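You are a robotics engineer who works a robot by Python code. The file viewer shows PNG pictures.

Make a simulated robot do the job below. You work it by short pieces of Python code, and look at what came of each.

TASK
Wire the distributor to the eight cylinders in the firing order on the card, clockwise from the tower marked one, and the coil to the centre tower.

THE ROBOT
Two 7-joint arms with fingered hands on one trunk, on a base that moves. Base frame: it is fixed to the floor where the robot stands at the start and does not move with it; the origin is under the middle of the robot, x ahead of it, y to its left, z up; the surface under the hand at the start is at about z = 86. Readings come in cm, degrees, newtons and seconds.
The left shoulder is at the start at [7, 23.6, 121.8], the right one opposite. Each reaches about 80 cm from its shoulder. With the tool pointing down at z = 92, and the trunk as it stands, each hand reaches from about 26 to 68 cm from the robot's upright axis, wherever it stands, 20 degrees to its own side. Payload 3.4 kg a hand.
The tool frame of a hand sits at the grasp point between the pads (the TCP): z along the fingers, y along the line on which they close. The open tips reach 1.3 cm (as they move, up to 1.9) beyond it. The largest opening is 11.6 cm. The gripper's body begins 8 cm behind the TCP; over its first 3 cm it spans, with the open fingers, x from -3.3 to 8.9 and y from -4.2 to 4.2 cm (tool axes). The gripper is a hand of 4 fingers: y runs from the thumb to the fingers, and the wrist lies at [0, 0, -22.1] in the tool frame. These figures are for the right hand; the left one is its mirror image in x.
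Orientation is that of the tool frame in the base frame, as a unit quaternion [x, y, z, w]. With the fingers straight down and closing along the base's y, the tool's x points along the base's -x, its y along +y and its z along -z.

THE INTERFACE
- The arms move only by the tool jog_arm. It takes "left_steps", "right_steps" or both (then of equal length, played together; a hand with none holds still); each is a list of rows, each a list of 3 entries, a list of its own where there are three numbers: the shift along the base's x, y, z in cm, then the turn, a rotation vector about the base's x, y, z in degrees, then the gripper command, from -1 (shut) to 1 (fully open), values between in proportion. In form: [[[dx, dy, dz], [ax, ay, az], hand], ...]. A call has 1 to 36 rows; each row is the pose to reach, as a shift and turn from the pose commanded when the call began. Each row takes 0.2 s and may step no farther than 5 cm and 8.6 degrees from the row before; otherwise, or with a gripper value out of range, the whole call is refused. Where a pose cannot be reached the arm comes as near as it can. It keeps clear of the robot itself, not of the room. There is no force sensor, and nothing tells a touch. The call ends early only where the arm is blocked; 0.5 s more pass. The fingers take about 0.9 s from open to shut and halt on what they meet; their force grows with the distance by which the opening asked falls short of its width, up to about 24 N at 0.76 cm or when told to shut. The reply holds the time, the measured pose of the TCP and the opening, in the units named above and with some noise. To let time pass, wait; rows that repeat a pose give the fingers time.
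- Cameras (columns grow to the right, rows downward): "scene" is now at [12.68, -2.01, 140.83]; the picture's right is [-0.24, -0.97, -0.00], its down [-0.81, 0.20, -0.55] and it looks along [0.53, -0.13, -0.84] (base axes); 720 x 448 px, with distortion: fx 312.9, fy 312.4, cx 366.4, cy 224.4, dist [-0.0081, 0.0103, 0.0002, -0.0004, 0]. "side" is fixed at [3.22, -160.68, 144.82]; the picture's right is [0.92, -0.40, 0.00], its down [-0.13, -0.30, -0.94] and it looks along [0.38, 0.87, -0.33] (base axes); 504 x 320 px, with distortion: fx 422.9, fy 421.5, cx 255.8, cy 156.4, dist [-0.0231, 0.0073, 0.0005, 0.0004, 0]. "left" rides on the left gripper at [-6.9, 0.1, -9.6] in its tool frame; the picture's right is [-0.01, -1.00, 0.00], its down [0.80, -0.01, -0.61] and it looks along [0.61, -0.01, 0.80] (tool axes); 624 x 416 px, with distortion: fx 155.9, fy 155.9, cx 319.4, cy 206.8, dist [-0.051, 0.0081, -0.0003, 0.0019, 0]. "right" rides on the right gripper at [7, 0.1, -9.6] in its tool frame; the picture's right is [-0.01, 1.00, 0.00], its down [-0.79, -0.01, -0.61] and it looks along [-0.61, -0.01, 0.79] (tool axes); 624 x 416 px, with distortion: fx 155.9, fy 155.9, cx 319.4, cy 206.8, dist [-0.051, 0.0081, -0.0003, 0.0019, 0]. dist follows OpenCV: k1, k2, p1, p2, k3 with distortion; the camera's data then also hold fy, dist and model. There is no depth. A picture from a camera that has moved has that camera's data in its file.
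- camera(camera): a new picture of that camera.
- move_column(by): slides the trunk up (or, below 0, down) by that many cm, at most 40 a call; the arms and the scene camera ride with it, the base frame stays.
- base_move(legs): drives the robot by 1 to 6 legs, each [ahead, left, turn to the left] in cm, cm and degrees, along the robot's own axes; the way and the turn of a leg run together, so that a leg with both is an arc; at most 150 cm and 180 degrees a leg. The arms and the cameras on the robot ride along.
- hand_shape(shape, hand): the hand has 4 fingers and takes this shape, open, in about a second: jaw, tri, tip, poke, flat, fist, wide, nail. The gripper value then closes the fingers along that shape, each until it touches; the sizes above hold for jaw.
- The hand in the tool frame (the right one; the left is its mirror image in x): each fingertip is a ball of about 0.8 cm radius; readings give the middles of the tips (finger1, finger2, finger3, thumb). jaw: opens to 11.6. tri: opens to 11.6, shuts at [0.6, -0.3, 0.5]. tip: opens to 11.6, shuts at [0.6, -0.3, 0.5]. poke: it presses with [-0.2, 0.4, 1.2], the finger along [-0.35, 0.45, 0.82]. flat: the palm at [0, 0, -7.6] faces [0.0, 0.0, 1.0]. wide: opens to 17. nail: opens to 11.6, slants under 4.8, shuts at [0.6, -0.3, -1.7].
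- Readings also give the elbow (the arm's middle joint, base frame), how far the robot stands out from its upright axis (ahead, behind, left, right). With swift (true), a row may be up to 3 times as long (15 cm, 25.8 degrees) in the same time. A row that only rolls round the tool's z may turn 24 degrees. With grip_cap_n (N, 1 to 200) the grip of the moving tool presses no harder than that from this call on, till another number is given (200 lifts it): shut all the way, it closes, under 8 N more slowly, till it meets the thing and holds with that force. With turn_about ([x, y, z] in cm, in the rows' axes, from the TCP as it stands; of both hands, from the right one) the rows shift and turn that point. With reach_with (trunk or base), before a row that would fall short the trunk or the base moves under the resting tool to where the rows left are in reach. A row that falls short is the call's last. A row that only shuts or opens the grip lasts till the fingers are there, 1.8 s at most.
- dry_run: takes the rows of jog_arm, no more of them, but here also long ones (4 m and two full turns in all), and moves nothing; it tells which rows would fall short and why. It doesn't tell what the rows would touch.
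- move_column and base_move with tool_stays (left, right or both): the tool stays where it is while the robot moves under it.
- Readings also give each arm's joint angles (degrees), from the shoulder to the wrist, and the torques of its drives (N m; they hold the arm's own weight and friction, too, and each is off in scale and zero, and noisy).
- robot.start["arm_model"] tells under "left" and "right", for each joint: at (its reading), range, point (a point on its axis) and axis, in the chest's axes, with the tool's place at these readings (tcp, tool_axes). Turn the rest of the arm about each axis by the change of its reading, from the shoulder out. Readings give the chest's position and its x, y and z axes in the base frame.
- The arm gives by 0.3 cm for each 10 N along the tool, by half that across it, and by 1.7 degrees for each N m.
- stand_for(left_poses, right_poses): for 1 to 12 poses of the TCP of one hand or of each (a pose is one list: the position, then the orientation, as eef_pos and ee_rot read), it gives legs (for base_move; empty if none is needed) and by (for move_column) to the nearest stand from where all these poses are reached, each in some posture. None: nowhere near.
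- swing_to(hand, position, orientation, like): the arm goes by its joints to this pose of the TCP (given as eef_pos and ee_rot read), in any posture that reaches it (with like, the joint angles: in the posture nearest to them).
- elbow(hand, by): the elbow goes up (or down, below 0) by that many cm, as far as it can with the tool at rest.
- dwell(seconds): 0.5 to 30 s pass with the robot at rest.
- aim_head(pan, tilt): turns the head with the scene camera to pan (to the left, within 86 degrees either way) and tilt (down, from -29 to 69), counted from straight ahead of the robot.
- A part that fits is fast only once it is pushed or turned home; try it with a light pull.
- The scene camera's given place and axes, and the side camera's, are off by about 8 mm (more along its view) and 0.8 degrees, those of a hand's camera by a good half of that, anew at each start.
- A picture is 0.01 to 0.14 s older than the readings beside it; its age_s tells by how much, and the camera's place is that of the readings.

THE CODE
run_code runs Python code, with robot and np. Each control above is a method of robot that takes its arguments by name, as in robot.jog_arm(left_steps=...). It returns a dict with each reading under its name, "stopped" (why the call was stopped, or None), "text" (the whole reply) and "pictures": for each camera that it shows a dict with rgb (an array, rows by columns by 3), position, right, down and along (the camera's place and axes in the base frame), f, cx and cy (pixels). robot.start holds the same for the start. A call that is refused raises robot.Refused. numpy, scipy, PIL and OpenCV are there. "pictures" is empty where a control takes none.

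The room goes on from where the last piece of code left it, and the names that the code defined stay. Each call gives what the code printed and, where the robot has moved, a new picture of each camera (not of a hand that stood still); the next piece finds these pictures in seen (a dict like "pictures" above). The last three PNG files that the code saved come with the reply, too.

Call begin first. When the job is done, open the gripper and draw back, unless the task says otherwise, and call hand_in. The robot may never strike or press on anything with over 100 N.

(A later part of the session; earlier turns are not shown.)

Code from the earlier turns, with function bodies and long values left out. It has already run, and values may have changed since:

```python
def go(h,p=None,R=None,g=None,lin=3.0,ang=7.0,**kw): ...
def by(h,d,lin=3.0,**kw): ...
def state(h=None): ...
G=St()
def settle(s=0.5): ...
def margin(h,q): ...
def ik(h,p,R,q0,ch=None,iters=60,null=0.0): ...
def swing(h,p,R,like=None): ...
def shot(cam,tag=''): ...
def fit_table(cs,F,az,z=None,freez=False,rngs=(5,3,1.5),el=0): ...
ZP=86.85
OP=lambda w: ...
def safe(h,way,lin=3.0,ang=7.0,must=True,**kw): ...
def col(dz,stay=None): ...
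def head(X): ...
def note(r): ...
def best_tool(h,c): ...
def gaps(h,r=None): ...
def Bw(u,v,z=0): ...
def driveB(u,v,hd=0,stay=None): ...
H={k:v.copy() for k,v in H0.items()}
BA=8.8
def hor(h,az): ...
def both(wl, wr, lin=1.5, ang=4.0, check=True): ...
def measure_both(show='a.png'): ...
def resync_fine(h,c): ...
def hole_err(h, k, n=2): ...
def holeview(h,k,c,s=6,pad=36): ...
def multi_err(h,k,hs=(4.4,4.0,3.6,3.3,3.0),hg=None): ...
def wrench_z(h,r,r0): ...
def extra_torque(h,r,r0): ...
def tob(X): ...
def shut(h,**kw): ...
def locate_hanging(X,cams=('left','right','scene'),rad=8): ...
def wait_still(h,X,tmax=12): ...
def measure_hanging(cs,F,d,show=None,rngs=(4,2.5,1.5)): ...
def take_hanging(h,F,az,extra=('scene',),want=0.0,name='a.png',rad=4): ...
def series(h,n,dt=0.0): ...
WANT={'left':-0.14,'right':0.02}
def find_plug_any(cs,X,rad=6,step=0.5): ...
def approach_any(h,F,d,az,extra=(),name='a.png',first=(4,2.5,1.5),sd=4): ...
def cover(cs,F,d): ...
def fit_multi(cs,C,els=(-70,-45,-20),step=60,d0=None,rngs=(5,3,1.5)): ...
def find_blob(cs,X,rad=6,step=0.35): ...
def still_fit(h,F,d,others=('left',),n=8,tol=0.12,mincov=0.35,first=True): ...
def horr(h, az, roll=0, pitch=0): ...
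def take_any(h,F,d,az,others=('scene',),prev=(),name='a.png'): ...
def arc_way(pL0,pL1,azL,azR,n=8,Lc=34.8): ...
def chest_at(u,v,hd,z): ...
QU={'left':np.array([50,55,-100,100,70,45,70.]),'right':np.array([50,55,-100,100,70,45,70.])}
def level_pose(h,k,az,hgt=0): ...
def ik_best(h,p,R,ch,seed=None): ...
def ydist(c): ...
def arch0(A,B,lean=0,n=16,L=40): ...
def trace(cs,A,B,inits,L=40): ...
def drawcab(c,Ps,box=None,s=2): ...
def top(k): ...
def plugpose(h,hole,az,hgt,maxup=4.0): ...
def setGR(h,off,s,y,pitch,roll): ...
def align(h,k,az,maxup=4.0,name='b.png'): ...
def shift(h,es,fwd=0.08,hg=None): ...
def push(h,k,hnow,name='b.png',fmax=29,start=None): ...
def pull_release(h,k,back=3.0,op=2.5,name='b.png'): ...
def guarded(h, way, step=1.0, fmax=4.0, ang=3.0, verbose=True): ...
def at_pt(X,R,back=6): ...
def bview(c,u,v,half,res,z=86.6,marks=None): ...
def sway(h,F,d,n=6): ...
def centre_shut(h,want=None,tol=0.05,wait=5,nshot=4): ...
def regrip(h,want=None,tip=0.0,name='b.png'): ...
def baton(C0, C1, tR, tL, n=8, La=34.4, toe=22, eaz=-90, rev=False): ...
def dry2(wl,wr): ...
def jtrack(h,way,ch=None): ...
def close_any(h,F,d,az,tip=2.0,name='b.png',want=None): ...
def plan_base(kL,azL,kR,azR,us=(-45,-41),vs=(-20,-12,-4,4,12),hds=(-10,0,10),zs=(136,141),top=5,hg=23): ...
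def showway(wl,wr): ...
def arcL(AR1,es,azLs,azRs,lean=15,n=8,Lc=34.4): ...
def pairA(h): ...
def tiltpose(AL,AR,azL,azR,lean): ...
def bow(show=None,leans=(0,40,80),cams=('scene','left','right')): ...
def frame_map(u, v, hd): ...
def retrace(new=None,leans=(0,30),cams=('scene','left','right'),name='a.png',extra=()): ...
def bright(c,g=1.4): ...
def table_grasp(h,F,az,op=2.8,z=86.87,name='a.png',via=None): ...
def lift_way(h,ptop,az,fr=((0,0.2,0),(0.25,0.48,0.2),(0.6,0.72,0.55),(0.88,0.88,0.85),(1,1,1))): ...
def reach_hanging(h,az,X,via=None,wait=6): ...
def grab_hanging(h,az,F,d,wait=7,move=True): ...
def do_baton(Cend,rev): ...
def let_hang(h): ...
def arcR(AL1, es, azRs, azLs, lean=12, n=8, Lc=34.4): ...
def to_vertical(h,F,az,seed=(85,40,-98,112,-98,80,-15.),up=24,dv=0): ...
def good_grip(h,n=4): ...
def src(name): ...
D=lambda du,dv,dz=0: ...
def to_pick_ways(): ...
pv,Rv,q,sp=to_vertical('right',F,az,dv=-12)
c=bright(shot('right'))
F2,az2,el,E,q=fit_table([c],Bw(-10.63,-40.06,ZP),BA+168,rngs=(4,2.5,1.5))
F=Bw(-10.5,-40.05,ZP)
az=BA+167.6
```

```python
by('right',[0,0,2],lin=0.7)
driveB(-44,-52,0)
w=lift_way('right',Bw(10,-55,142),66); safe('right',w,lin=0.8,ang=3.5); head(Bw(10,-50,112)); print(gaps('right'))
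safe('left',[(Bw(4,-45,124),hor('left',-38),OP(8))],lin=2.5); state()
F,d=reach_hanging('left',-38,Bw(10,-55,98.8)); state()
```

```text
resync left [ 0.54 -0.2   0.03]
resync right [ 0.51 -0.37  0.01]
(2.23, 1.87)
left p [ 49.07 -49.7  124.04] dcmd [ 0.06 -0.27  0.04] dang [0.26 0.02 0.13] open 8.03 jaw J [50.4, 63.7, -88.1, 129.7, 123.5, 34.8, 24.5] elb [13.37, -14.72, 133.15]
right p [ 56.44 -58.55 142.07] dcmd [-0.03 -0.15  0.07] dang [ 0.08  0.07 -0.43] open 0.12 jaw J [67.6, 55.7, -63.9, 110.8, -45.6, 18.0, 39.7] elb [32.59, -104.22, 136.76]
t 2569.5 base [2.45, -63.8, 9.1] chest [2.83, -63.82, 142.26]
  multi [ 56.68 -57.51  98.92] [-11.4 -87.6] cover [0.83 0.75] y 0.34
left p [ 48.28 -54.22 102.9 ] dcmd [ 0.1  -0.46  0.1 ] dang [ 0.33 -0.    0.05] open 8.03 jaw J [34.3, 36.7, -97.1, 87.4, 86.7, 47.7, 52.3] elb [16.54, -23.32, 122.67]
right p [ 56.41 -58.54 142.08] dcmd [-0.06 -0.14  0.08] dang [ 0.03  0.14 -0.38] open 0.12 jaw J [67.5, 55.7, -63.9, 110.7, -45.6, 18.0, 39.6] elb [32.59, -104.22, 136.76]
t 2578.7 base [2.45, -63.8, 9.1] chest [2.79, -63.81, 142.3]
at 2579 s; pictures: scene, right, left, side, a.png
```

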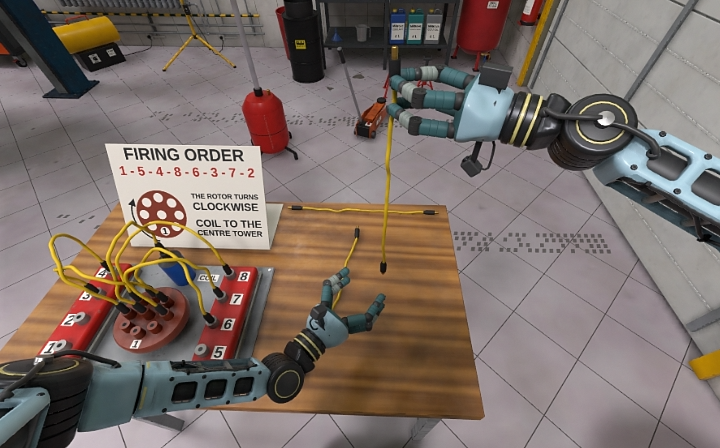

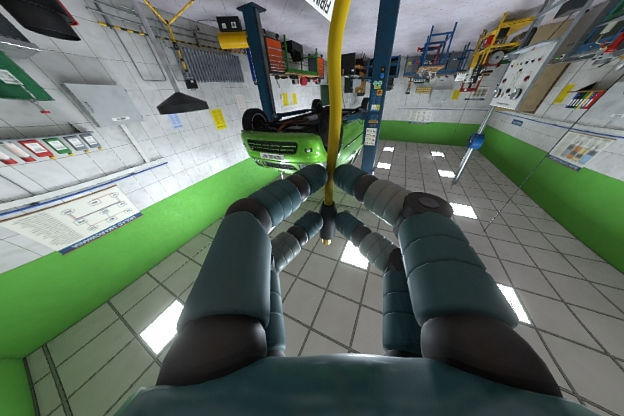

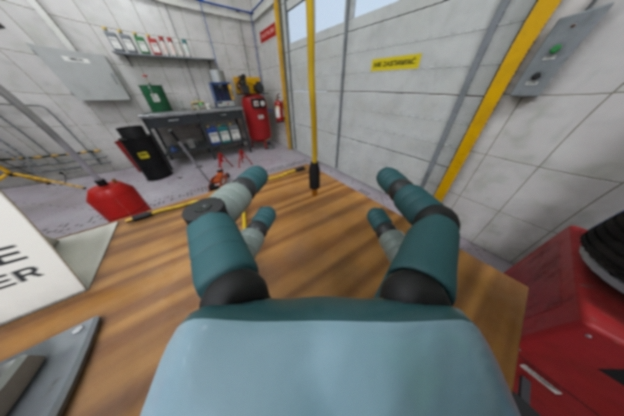

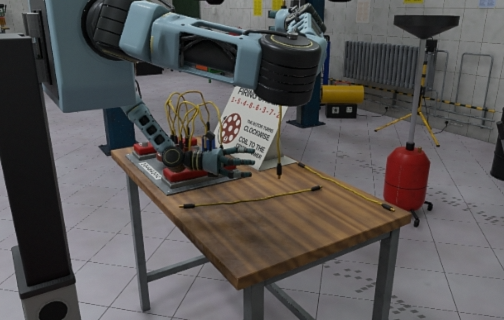

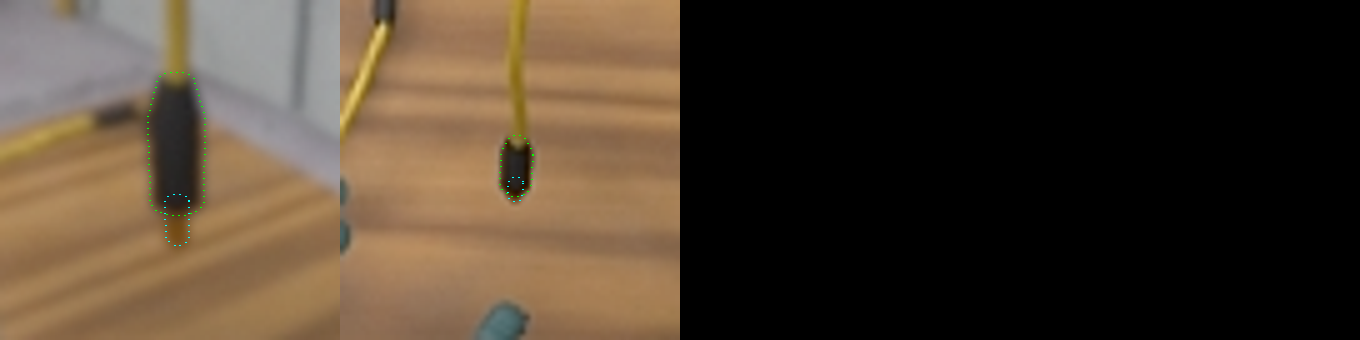

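```python
resync_fine('left',shot('left'))
grab_hanging('left',-38,F,d)
print(good_grip('left'),gaps('left'),gaps('right')); state()
```

```text
still 2 [ 56.18 -57.53  99.08] [-19.7 -88. ] cover [0.83 0.72]
  pred off 0.11 s 2.01 y -0.02 pitch 88.2 roll 0.1 tip [ 5.26 -0.01  0.69]
  open [ 0.14  2.12 -0.11] spread 0.02 [90.6 -0. ] ([77], 0.03)
  open [-0.08  2.15 -0.06] spread 0.06 [90.6 -0.1] ([80], 0.04)
(2.35, 1.86) [-1.93  0.95  0.63  1.94  1.2   0.45  1.83 -1.15  0.43 -1.73 -0.91  0.6 ]
shut 2603.3 off -0.19 s 2.13 y -0.06 pitch 100.4 roll -2.1 tip [ 5.28 -0.18 -0.34] (2.35, 1.86) 0.07
regrip want -0.05
  open [-0.1   2.14 -0.02] spread 0.08 [88.9  0.4] ([78], 0.05)
  open [-0.09  2.07 -0.07] spread 0.16 [88.5  0.2] ([79], 0.05)
  open [-0.12  2.05  0.03] spread 0.05 [87.5  0.2] ([79], 0.04)
  open [ 0.05  2.15 -0.01] spread 0.09 [88.7  0.4] ([78], 0.03)
(2.51, 1.95) [-1.84  1.28  0.47  1.89  1.3   0.42  1.9  -1.21  0.38 -1.84 -0.67  0.57]
shut 2632.3 off -0.01 s 2.17 y -0.01 pitch 94.1 roll -3.0 tip [ 5.4  -0.19  0.22] (2.51, 1.95) 0.07
True (2.51, 1.95) (2.23, 1.87)
left p [ 55.75 -57.43 103.09] dcmd [-0.    0.06 -0.03] dang [ 0.07 -0.24 -0.22] open 0.1 jaw J [39.7, 25.8, -93.8, 75.2, 91.4, 38.7, 53.3] elb [20.47, -27.35, 122.39]
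right p [ 56.42 -58.57 142.07] dcmd [-0.05 -0.17  0.07] dang [ 0.09  0.07 -0.2 ] open 0.12 jaw J [67.5, 55.8, -63.9, 110.8, -45.6, 18.0, 39.7] elb [32.59, -104.22, 136.76]
t 2632.3 base [2.45, -63.8, 9.1] chest [2.83, -63.84, 142.29]
at 2632 s; pictures: scene, left, side, a.png, b.png
```

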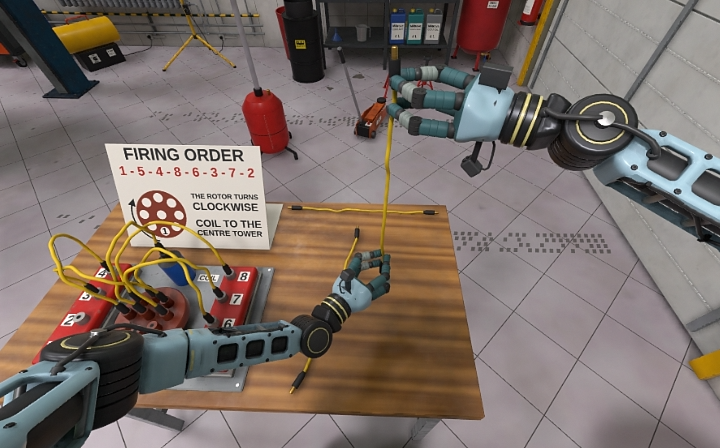

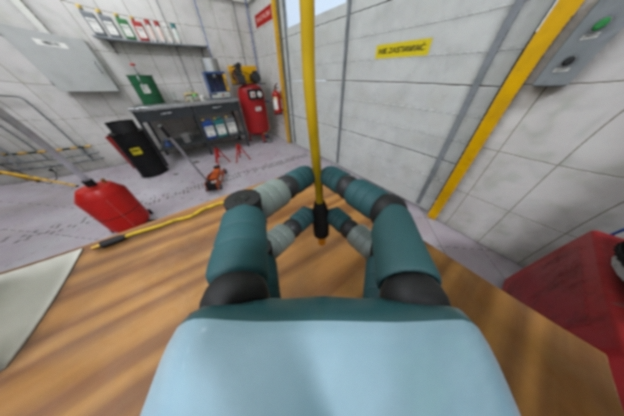

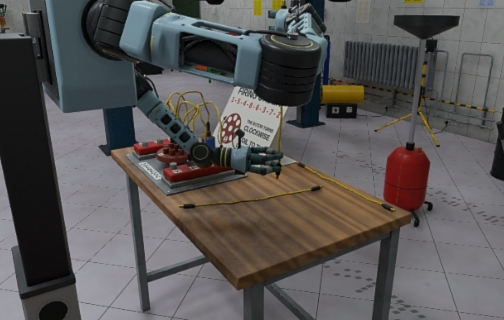

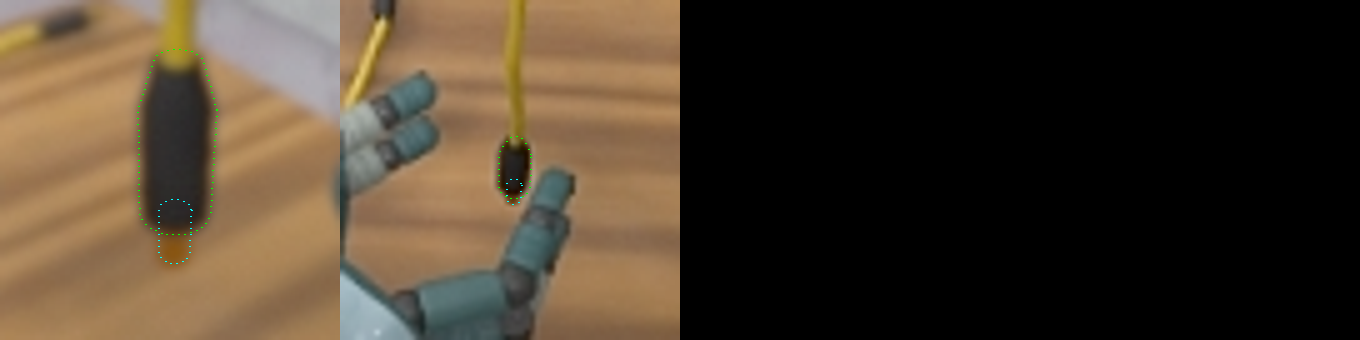

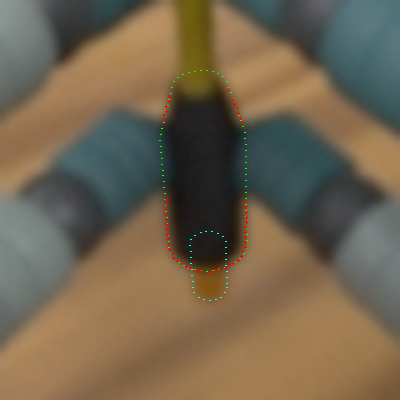

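```python
do_baton(Bw(10,-52,121.5),False)
head(Bw(10,-50,112))
F,d=let_hang('right')
note(robot.elbow(hand='right',by=8))
WANT['right']=0.02
grab_hanging('right',30,F,d,wait=4)
print(gaps('right'), gaps('left'))
state()
```

```text
(2.51, 1.92) (1.23, 1.87)
(2.51, 1.92) (1.09, 1.72)
left p [ 55.72 -54.96 140.59] dcmd [ 0.04  0.13 -0.01] dang [-0.12  0.14 -0.08] open 0.09 jaw J [98.1, 54.7, -102.3, 119.0, 141.0, 11.1, -139.0] elb [20.51, -16.14, 144.53]
right p [ 55.53 -55.66 102.46] dcmd [-0.11  0.07  0.06] dang [-0.21  0.1   0.38] open 0.01 jaw J [2.5, 7.8, -34.7, 72.8, 13.1, 19.4, 85.4] elb [17.05, -87.73, 115.35]
t 2646.7 base [2.45, -63.8, 9.1] chest [2.86, -63.63, 142.58]
  multi [ 55.94 -56.51  97.49] [-127.8  -84.8] cover [0.81 0.7 ] y 0.67
  still 4 [ 55.15 -56.06  97.52] [-138.8  -86.5] cover [0.73 0.79]
  pred off -0.08 s 2.19 y -0.04 pitch -88.2 roll -0.1 tip [-5.45 -0.05  0.52]
  open [-0.14  2.14 -0.02] spread 0.01 [-88.3  -0.4] ([84], 0.05)
  open [ 0.01  2.12 -0.01] spread 0.01 [-88.5  -0.4] ([84], 0.05)
(2.43, 1.61) [ 1.88  1.08  0.47 -1.91  1.27  0.41 -1.82 -1.16  0.35  1.96 -0.53  0.51]
shut 2683.5 off 0.26 s 2.30 y 0.11 pitch -92.4 roll -5.9 tip [-5.54 -0.26  0.58] (2.43, 1.61) 0.07
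(2.43, 1.61) (2.51, 1.92)
left p [ 55.65 -54.96 140.54] dcmd [-0.03  0.13 -0.06] dang [-0.09  0.21 -0.11] open 0.09 jaw J [99.2, 54.7, -103.0, 119.2, 141.8, 11.2, -139.1] elb [20.39, -16.08, 144.35]
right p [ 54.83 -56.39 101.54] dcmd [-0.06 -0.16  0.01] dang [-0.09 -0.19  0.27] open 0.14 jaw J [43.3, 26.7, -102.8, 79.1, 108.7, 49.0, 44.0] elb [31.56, -92.99, 122.92]
t 2683.5 base [2.45, -63.8, 9.1] chest [2.95, -63.62, 142.1]
at 2684 s; pictures: scene, right, left, side, a.png, b.png
```

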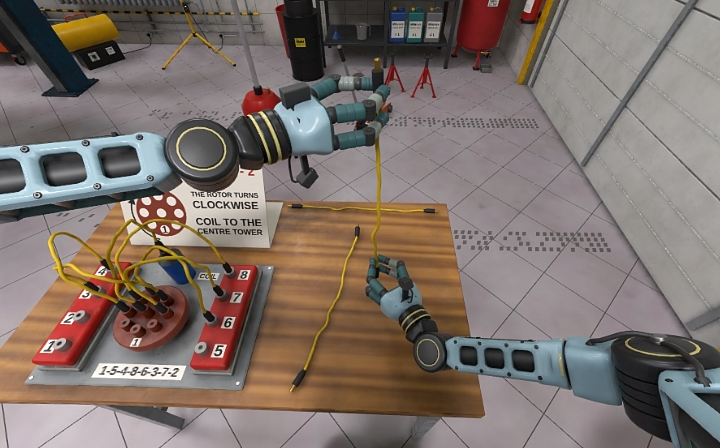

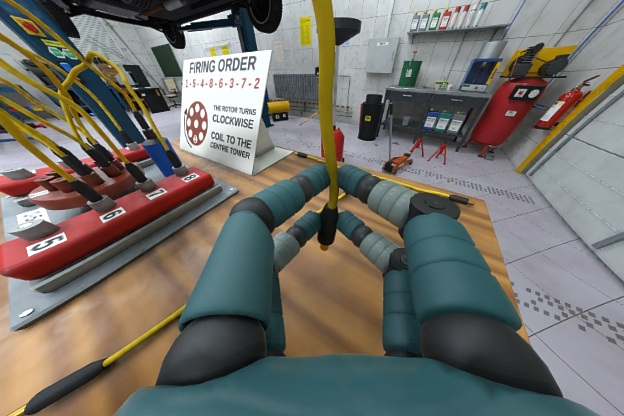

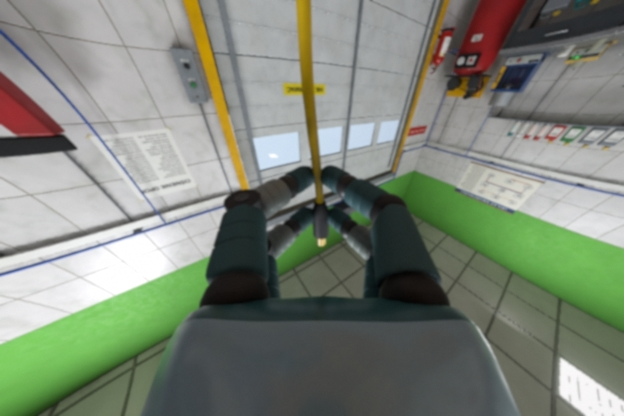

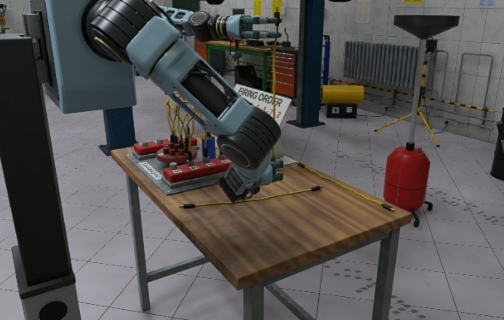

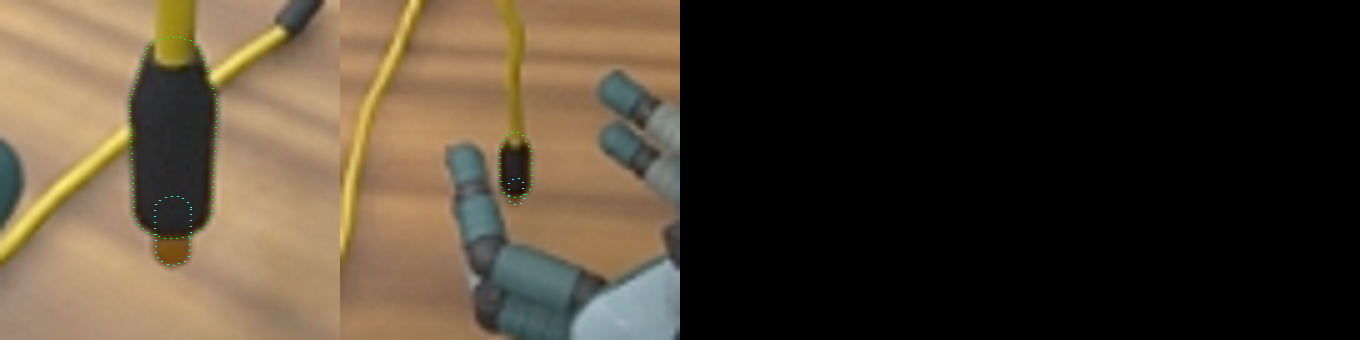

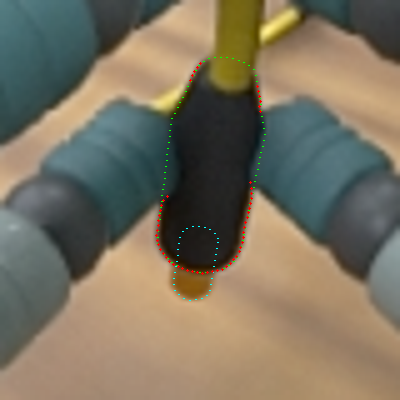

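```python
regrip('right',0.02,tip=-4)
print(gaps('right'))
```

```text
open [-0.04  2.17 -0.01] spread 0.05 [-92.8  -0.2] ([87], 0.05)
  open [-0.    2.11  0.03] spread 0.01 [-92.4  -0.2] ([85], 0.07)
(2.57, 1.96) [ 1.92  0.99  0.65 -1.98  1.23  0.32 -1.83 -1.34  0.41  1.93 -0.97  0.71]
shut 2698.2 off 0.14 s 2.21 y -0.05 pitch -101.2 roll -0.5 tip [-5.42 -0.09 -0.08] (2.57, 1.96) 0.06
(2.57, 1.96)
at 2698 s; pictures: scene, right, side, b.png
```

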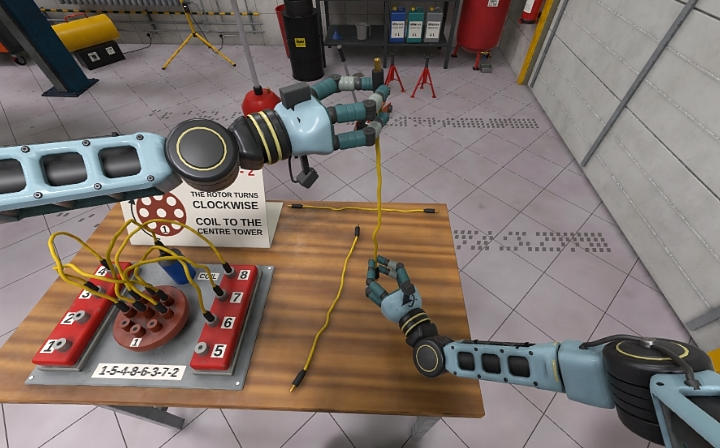

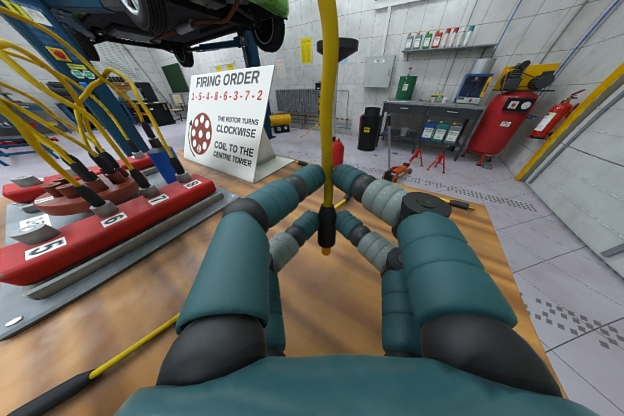

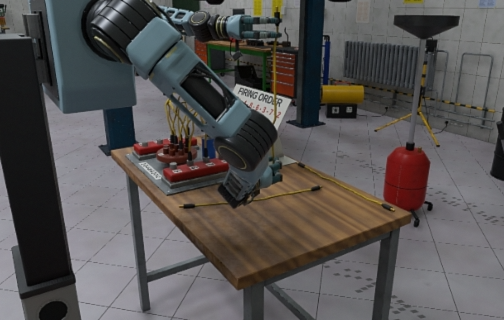

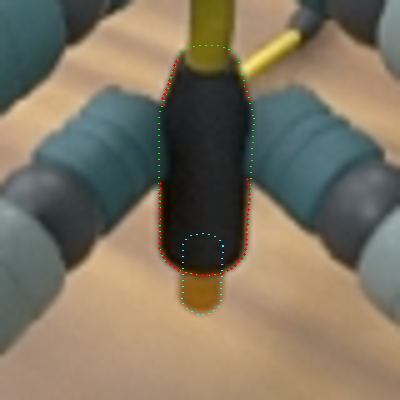

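```python
regrip('right',0.0,tip=2)
print(gaps('right'))
```

```text
open [0.02 2.09 0.06] spread 0.01 [-90.1  -0.4] ([87], 0.06)
(2.38, 1.81) [ 1.91  0.93  0.61 -1.93  1.22  0.42 -1.94 -1.16  0.38  1.89 -0.88  0.57]
shut 2709.1 off 0.07 s 2.17 y -0.01 pitch -99.2 roll -1.4 tip [-5.39 -0.09 -0.01] (2.38, 1.81) 0.06
(2.38, 1.81)
at 2709 s; pictures: scene, right, side, b.png
```

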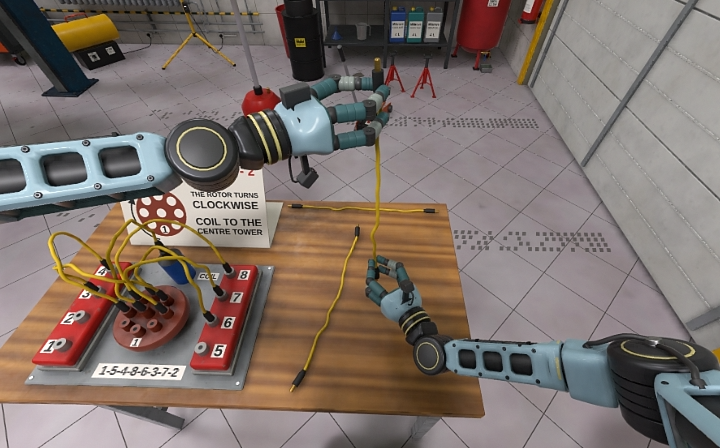

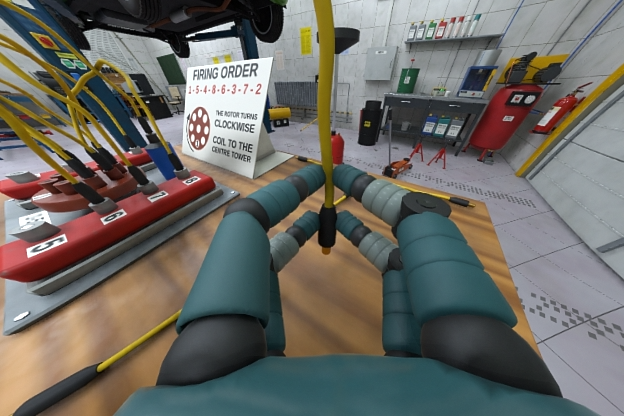

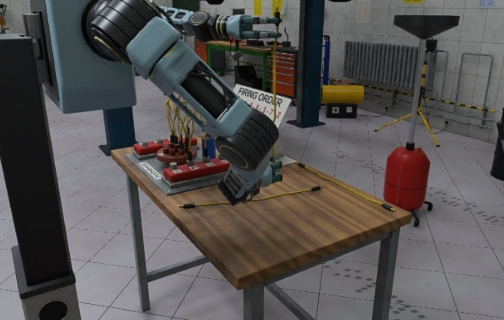

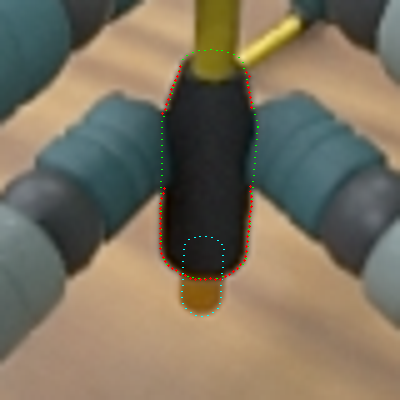

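```python
wl,wr=arcL(Bw(11,-63,121),(35,65,100),(-55,-42,-30,-30,-30),(30,50))
both(wl[:5],wr[:5],lin=1.2,ang=4); print(gaps('left'),gaps('right'))
both(wl[5:],wr[5:],lin=1.2,ang=4); print(gaps('left'),gaps('right'))
note(robot.elbow(hand='left',by=12))
measure_both(); P=bow('b.png'); state()
plan_base('c2',-72,'T8',8,us=(-50,-46),vs=(6,12,18),hds=(-25,-15,-5),zs=(136,))
stand=(-49,12,-15)
for zc,AL,AR in((142,Bw(0,17,126),Bw(-4,-4,126)),(142,Bw(-4,17,122),Bw(-8,-4,122)),(136,Bw(-4,17,110),Bw(-8,-4,110)),(136,Bw(-1.2,15.3,100),Bw(-3.1,-3.1,101))):
    a,b=tiltpose(AL,AR,-72,8,0); ch=chest_at(*stand,zc)
    for h,w in(('left',a),('right',b)):
        q,e=ik(h,*w,QU[h],ch,iters=30,null=0.4); print(h,q.round(),round(e,2),margin(h,q).min().round())
```

```text
(2.51, 1.92) (2.38, 1.81)
(2.46, 1.9) (2.38, 1.81)
left own   off 0.05 s 2.21 y -0.01 pitch 94.1 roll -1.8 tip [ 5.46 -0.13  0.28] (2.46, 1.9)
left multi off 0.09 s 2.16 y 0.00 pitch 96.8 roll -2.2 tip [ 5.39 -0.13  0.15] ([49, 40, 9], 0.23)
right own   off 0.03 s 2.17 y -0.01 pitch -97.8 roll -1.0 tip [-5.39 -0.07  0.03] (2.38, 1.81)
right multi off -0.03 s 2.14 y -0.02 pitch -96.6 roll -1.0 tip [-5.36 -0.08  0.04] ([68, 21, 16], 0.1)
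bow lean 21 height 10.1 out 3.9 cost 1.6
left p [ 50.65 -45.27 119.16] dcmd [-0.07  0.13 -0.1 ] dang [-0.03 -0.05  0.08] open 0.09 jaw J [95.5, 56.8, -136.3, 127.7, 137.3, 48.2, 45.5] elb [19.11, -15.09, 141.9]
right p [ 57.88 -66.79 119.32] dcmd [-0.1  -0.08  0.06] dang [-0.1  -0.11  0.16] open 0.18 jaw J [78.7, 63.7, -110.7, 109.0, 70.9, 15.8, 102.1] elb [30.55, -106.78, 138.03]
t 2723.0 base [2.45, -63.8, 9.1] chest [2.87, -63.65, 142.31]
19 -50 12 -15 136 [  48.   54. -109.   80.   48.   55.  100.] [ 28.  32. -87.  91. 102.  53.  33.]
18 -50 18 -15 136 [  49.   47. -107.   80.   52.   49.   96.] [ 30.  40. -88.  92.  99.  51.  42.]
16 -50 6 -5 136 [  53.   46. -112.   69.   38.   60.  112.] [ 23.  32. -85.  94. 105.  63.  27.]
15 -50 18 -25 136 [  43.   59. -106.   87.   59.   54.   88.] [ 34.  30. -89.  84.  95.  43.  44.]
14 -50 6 -15 136 [  48.   59. -110.   77.   44.   62.  105.] [ 25.  23. -86.  87. 103.  55.  27.]
left [  68.   85. -102.  118.   36.   33.  120.] 0.0 26.0
right [ 40.  49. -82. 132. 135.  58.   2.] 0.0 12.0
left [  60.   84. -104.  120.   42.   37.  106.] 0.0 24.0
right [ 32.  51. -85. 132. 122.  59.   7.] 0.0 12.0
left [  54.   76. -106.  110.   45.   43.  100.] 0.0 34.0
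right [ 27.  48. -87. 120. 111.  58.  17.] 0.0 24.0
left [  47.   56. -107.   82.   47.   54.   99.] 0.0 40.0
right [ 26.  33. -86.  93. 101.  53.  32.] 0.0 51.0
at 2723 s; pictures: scene, right, left, side, a.png, b.png
```

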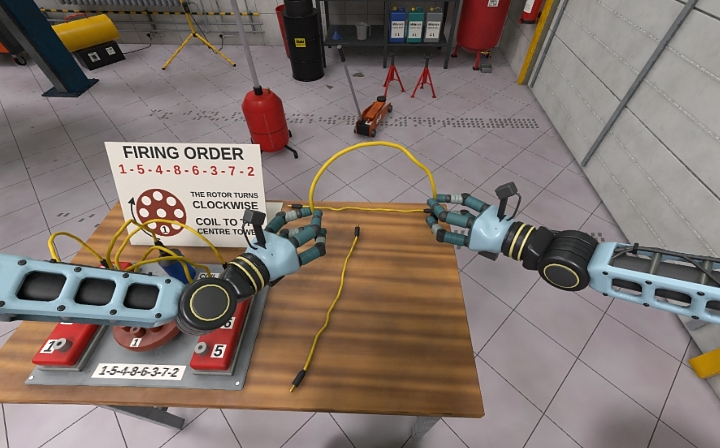

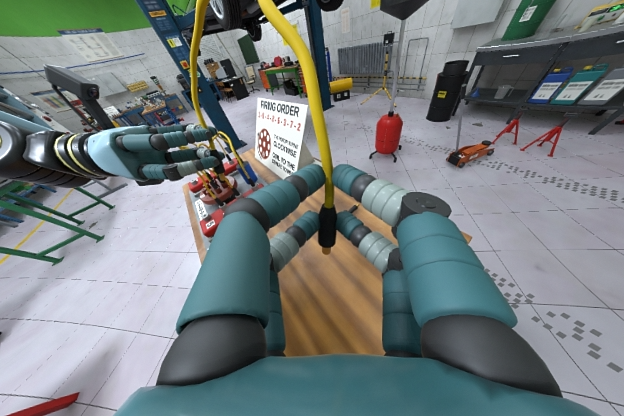

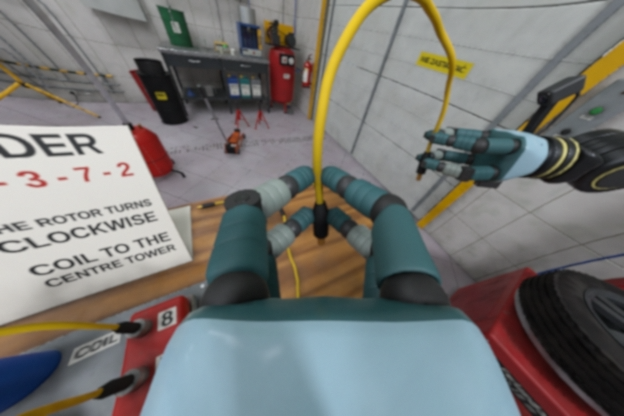

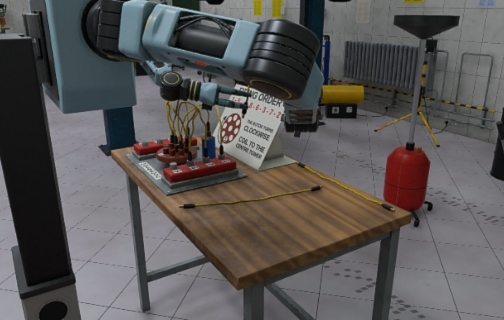

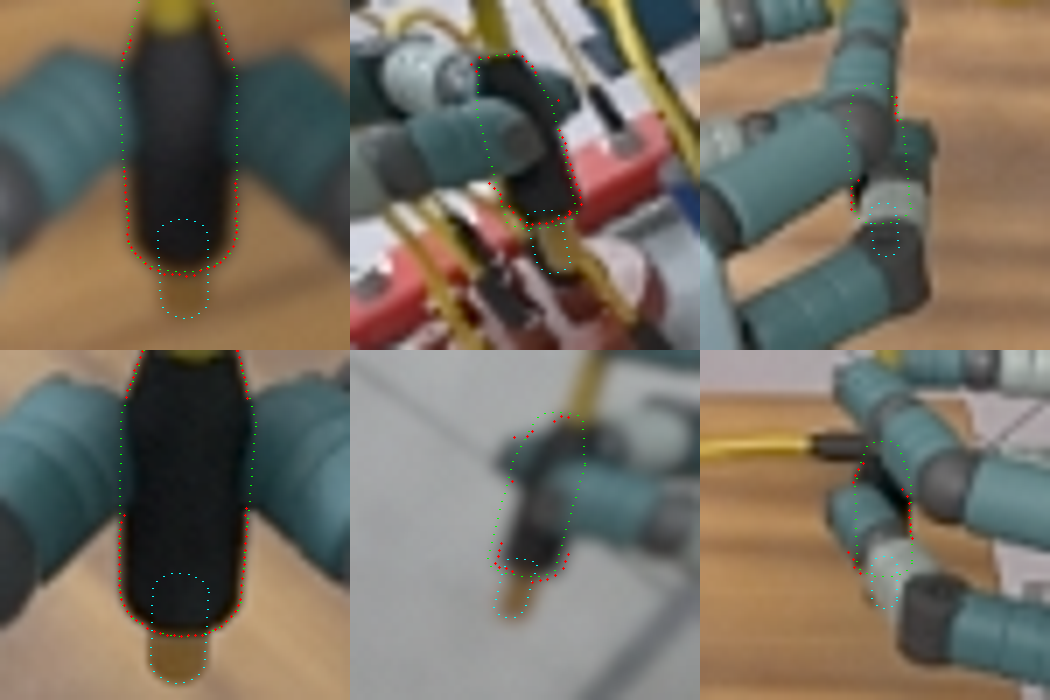

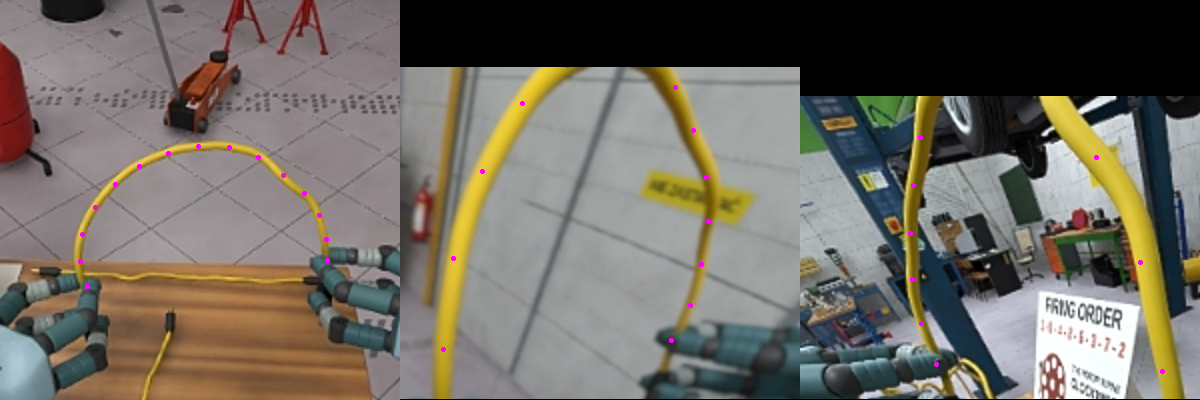

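```python
fm=frame_map(*stand)
a,b=tiltpose(Bw(0,17,126),Bw(-3,-4,126),-72,8,8)
A,B=fm(a),fm(b); print(dry2([A],[B])); print(jtrack('left',[A]),jtrack('right',[B]))
both([A],[B],lin=1.2,ang=3); print(gaps('left'),gaps('right')); state()
driveB(-47,-5,0); driveB(*stand); head(Bw(-2,5,102)); state()
measure_both()
print(tob(pairA('left')),tob(pairA('right')))
P=bow('b.png')
```

```text
every row is in reach
left 
[[  96.   86. -129.  121.   34.   30.  130.    0.]] [[  75.   47. -110.  134.  153.   69.   15.    0.]]
(2.46, 1.81) (2.38, 1.81)
left p [ 44.47 -38.79 124.23] dcmd [-0.09  0.15  0.08] dang [ 0.09 -0.09  0.25] open 0.1 jaw J [104.8, 87.7, -137.6, 121.8, 32.7, 30.0, 130.9] elb [5.12, -11.98, 140.52]
right p [ 50.26 -59.97 124.06] dcmd [-0.06 -0.02 -0.12] dang [0.08 0.05 0.24] open 0.18 jaw J [71.8, 47.7, -106.8, 135.2, 152.8, 67.7, 11.8] elb [34.77, -101.19, 134.38]
t 2726.4 base [2.45, -63.8, 9.1] chest [2.92, -63.68, 141.72]
resync left [-0.4   0.57 -0.1 ]
resync right [-0.32  0.59  0.09]
resync left [ 0.21 -0.53  0.12]
resync right [ 0.02 -0.5  -0.16]
left p [ 34.77  11.94 124.13] dcmd [-0.09  0.2  -0.04] dang [-0.08 -0.14  0.01] open 0.1 jaw J [104.8, 87.7, -137.6, 121.8, 32.7, 30.0, 130.9] elb [4.05, 47.96, 140.44]
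right p [ 34.88 -10.   124.15] dcmd [0.08 0.01 0.04] dang [-0.09 -0.1  -0.25] open 0.18 jaw J [71.8, 47.7, -106.7, 135.2, 152.9, 67.8, 11.7] elb [9.4, -46.07, 134.54]
t 2738.4 base [-12.27, -1.33, -6.1] chest [-11.93, -1.2, 141.83]
left own   off 0.48 s 2.64 y -0.07 pitch 93.1 roll 0.3 tip [ 5.91 -0.05  0.74] (2.46, 1.81)
left multi off 0.11 s 2.37 y -0.04 pitch 89.3 roll -0.4 tip [ 5.62 -0.07  0.64] ([29, 32, 19], 0.24)
right own   off -0.04 s 2.11 y -0.02 pitch -96.2 roll -0.6 tip [-5.34 -0.06  0.07] (2.38, 1.81)
right multi off -0.20 s 2.06 y -0.04 pitch -91.7 roll 0.1 tip [-5.31 -0.04  0.18] ([46, 40, 4], 0.18)
[ -0.22  17.12 126.02] [ -3.28  -3.83 125.93]
bow lean 12 height 11.1 out 2.4 cost 2.3
at 2738 s; pictures: scene, right, left, side, a.png, b.png
```

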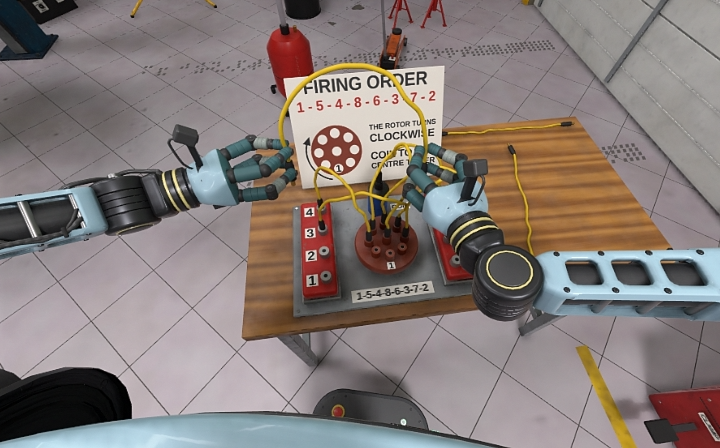

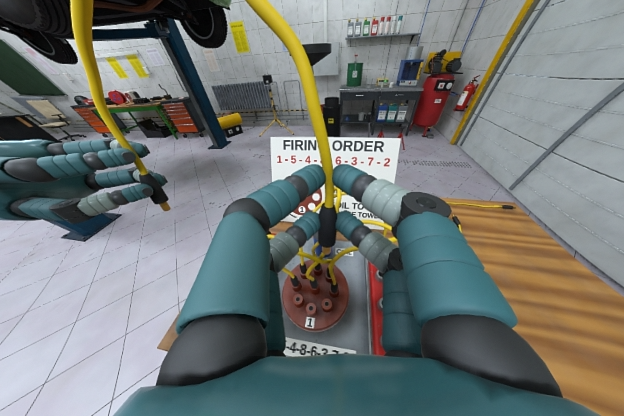

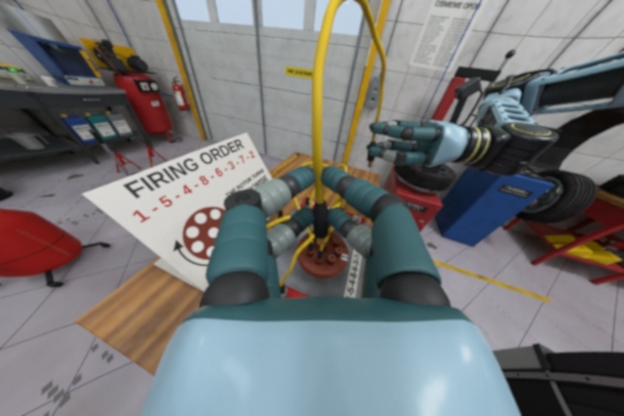

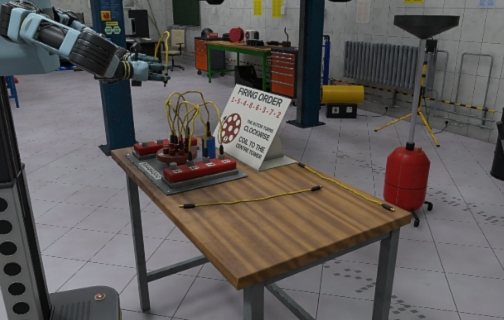

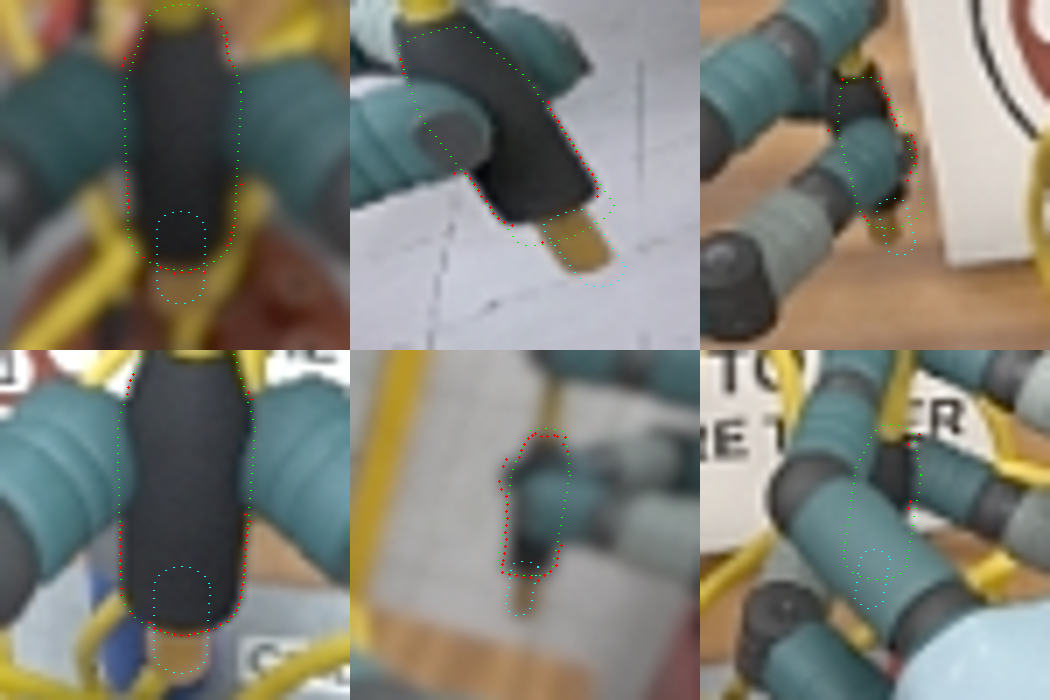

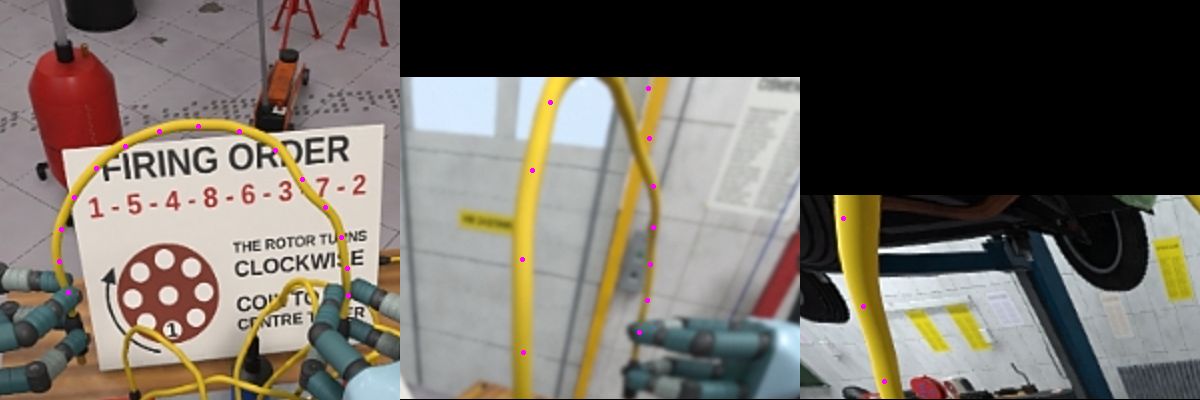

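```python
setGR('left',0.0,2.12,-0.02,94.0,-1.5); setGR('right',-0.08,2.11,-0.02,-95.5,-0.7)
a,b=tiltpose(Bw(-4,18,122),Bw(-8.5,-4,122),-72,8,4); both([a],[b],lin=1.2,ang=3)
col(-6)
a,b=tiltpose(Bw(-4,18,108),Bw(-8.5,-4,108),-72,8,0); both([a],[b],lin=1.2,ang=3)
head(Bw(-2,5,100)); state(); print(gaps('left'),gaps('right'))
P=bow(); print(' '.join('%d,%d,%d'%tuple(tob(x).round()) for x in P))
measure_both()
```

```text
left off -0.00 s 2.12 y -0.02 pitch 94.0 roll -1.5 tip [ 5.36 -0.11  0.24]
right off -0.08 s 2.11 y -0.02 pitch -95.5 roll -0.7 tip [-5.34 -0.06  0.07]
left p [ 31.32  11.99 106.22] dcmd [ 0.07 -0.04  0.12] dang [-0.05  0.22  0.13] open 0.1 jaw J [70.3, 72.7, -128.3, 106.5, 51.0, 50.8, 94.7] elb [9.05, 45.75, 130.6]
right p [ 29.75 -10.84 106.2 ] dcmd [-0.18  0.13  0.1 ] dang [-0.02  0.16 -0.22] open 0.18 jaw J [52.9, 41.9, -117.7, 118.2, 118.3, 75.8, 26.2] elb [6.97, -43.58, 121.44]
t 2744.8 base [-12.27, -1.33, -6.1] chest [-11.96, -1.17, 135.86]
(2.46, 1.81) (2.38, 1.81)
bow lean 3 height 10.4 out 0.5 cost 3.2
-4,18,108 -4,18,111 -4,17,113 -4,16,115 -4,14,117 -5,12,118 -6,10,118 -5,7,119 -6,5,119 -7,3,118 -8,1,117 -8,-1,115 -8,-3,113 -9,-3,110 -8,-4,108
left own   off -0.04 s 2.13 y -0.05 pitch 92.7 roll -1.0 tip [ 5.37 -0.11  0.27] (2.46, 1.81)
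left multi off -0.03 s 2.15 y 0.12 pitch 90.1 roll -2.4 tip [ 5.4  -0.02  0.45] ([8, 51, 20], 0.15)
right own   off -0.37 s 1.89 y -0.02 pitch -90.2 roll -0.1 tip [-5.14 -0.03  0.1 ] (2.38, 1.81)
right multi off -0.18 s 2.04 y -0.02 pitch -93.1 roll -0.2 tip [-5.28 -0.03  0.11] ([26, 32, 13], 0.13)
at 2745 s; pictures: scene, right, left, side, a.png
```

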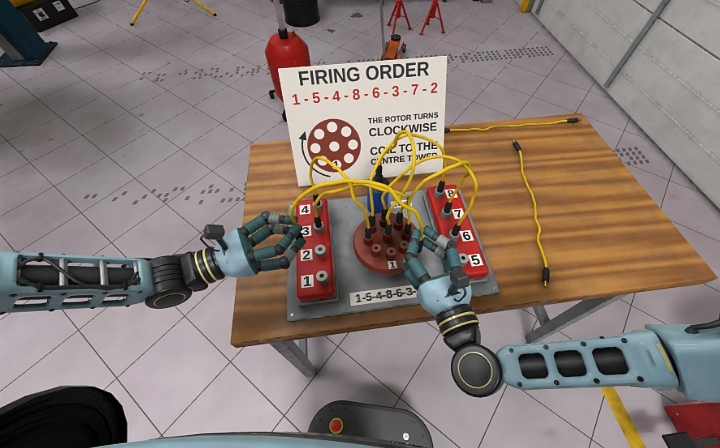

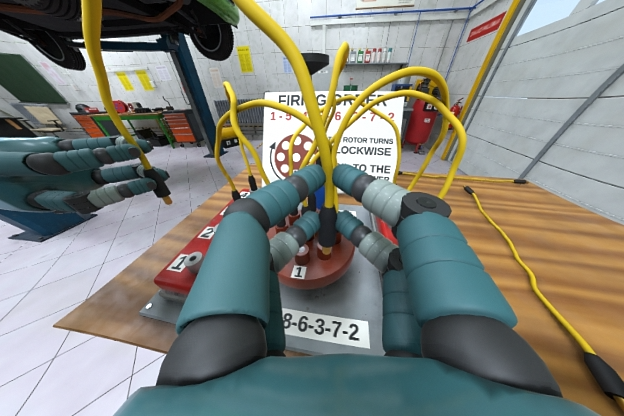

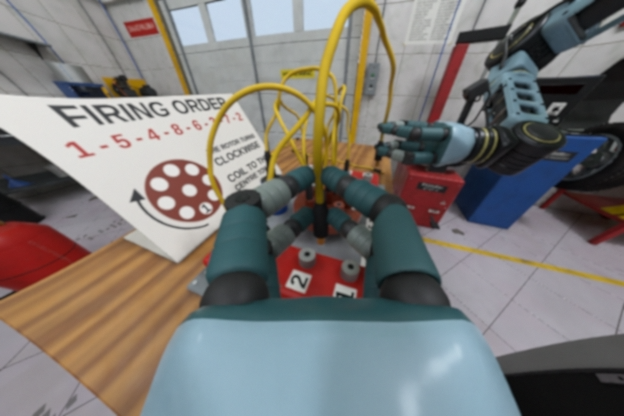

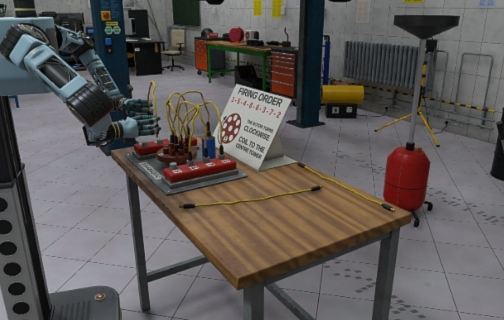

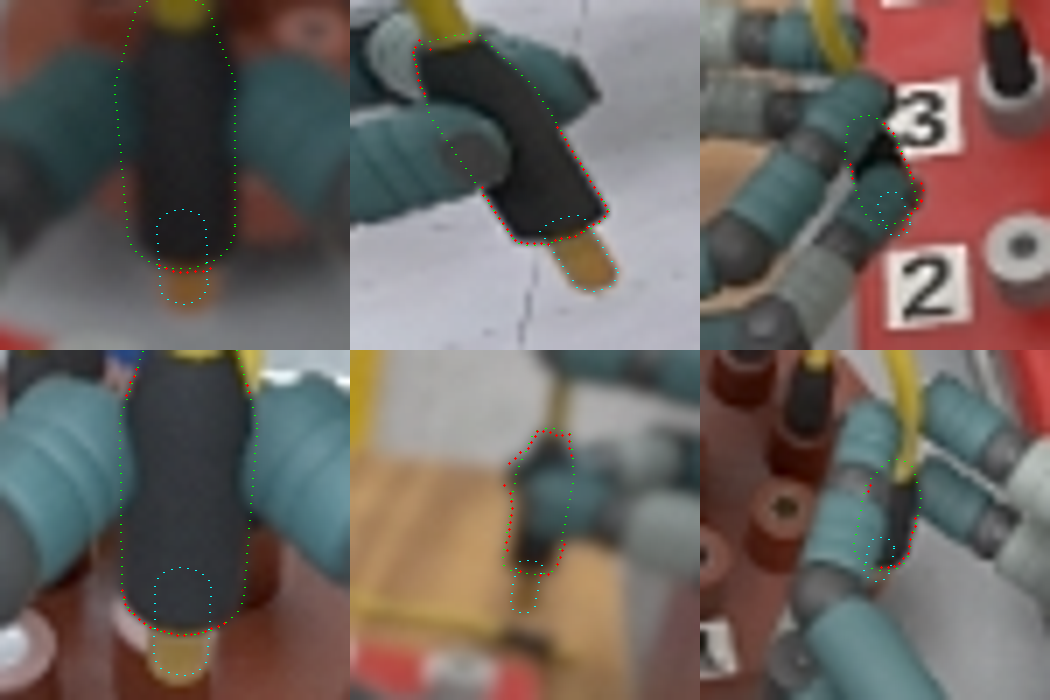

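```python
setGR('left',-0.04,2.13,-0.03,92.3,-1.3); setGR('right',-0.12,2.09,-0.02,-94.7,-0.4)
a=plugpose('left',H['c2']+D(-1,1.5),-72,4.8,0.5); b=plugpose('right',H['T8']+D(-4.5,-0.5),8,4.4,0.5)
both([a],[b],lin=0.9,ang=3)
es,em,dz,c=align('left','c2',-72,0.5); print(es,em,dz); state()
holeview('left','c2',c,6,40).save('b.png')
```

```text
left off -0.04 s 2.13 y -0.03 pitch 92.3 roll -1.3 tip [ 5.37 -0.11  0.3 ]
right off -0.12 s 2.09 y -0.02 pitch -94.7 roll -0.4 tip [-5.32 -0.04  0.08]
  left c2 fwd/left seen [-0.14 -0.14] sd [0.03 0.01] 5 map [ 0.15 -0.02] sd [0.05 0.04] dz -0.15
[-0.19  0.07] [ 0.05 -0.15] -0.15470056778462782
left p [ 34.5    9.64 100.87] dcmd [-0.02 -0.   -0.14] dang [0.4  0.1  0.28] open 0.1 jaw J [59.1, 58.6, -120.5, 90.2, 55.1, 54.8, 92.7] elb [12.78, 41.85, 126.25]
right p [ 31.12 -10.23 103.37] dcmd [0.07 0.12 0.07] dang [ 0.04 -0.25 -0.22] open 0.18 jaw J [50.1, 37.5, -116.9, 109.1, 116.1, 75.2, 30.4] elb [7.7, -41.96, 120.27]
t 2750.3 base [-12.27, -1.33, -6.1] chest [-11.85, -1.34, 135.95]
at 2750 s; pictures: scene, right, left, side, b.png
```

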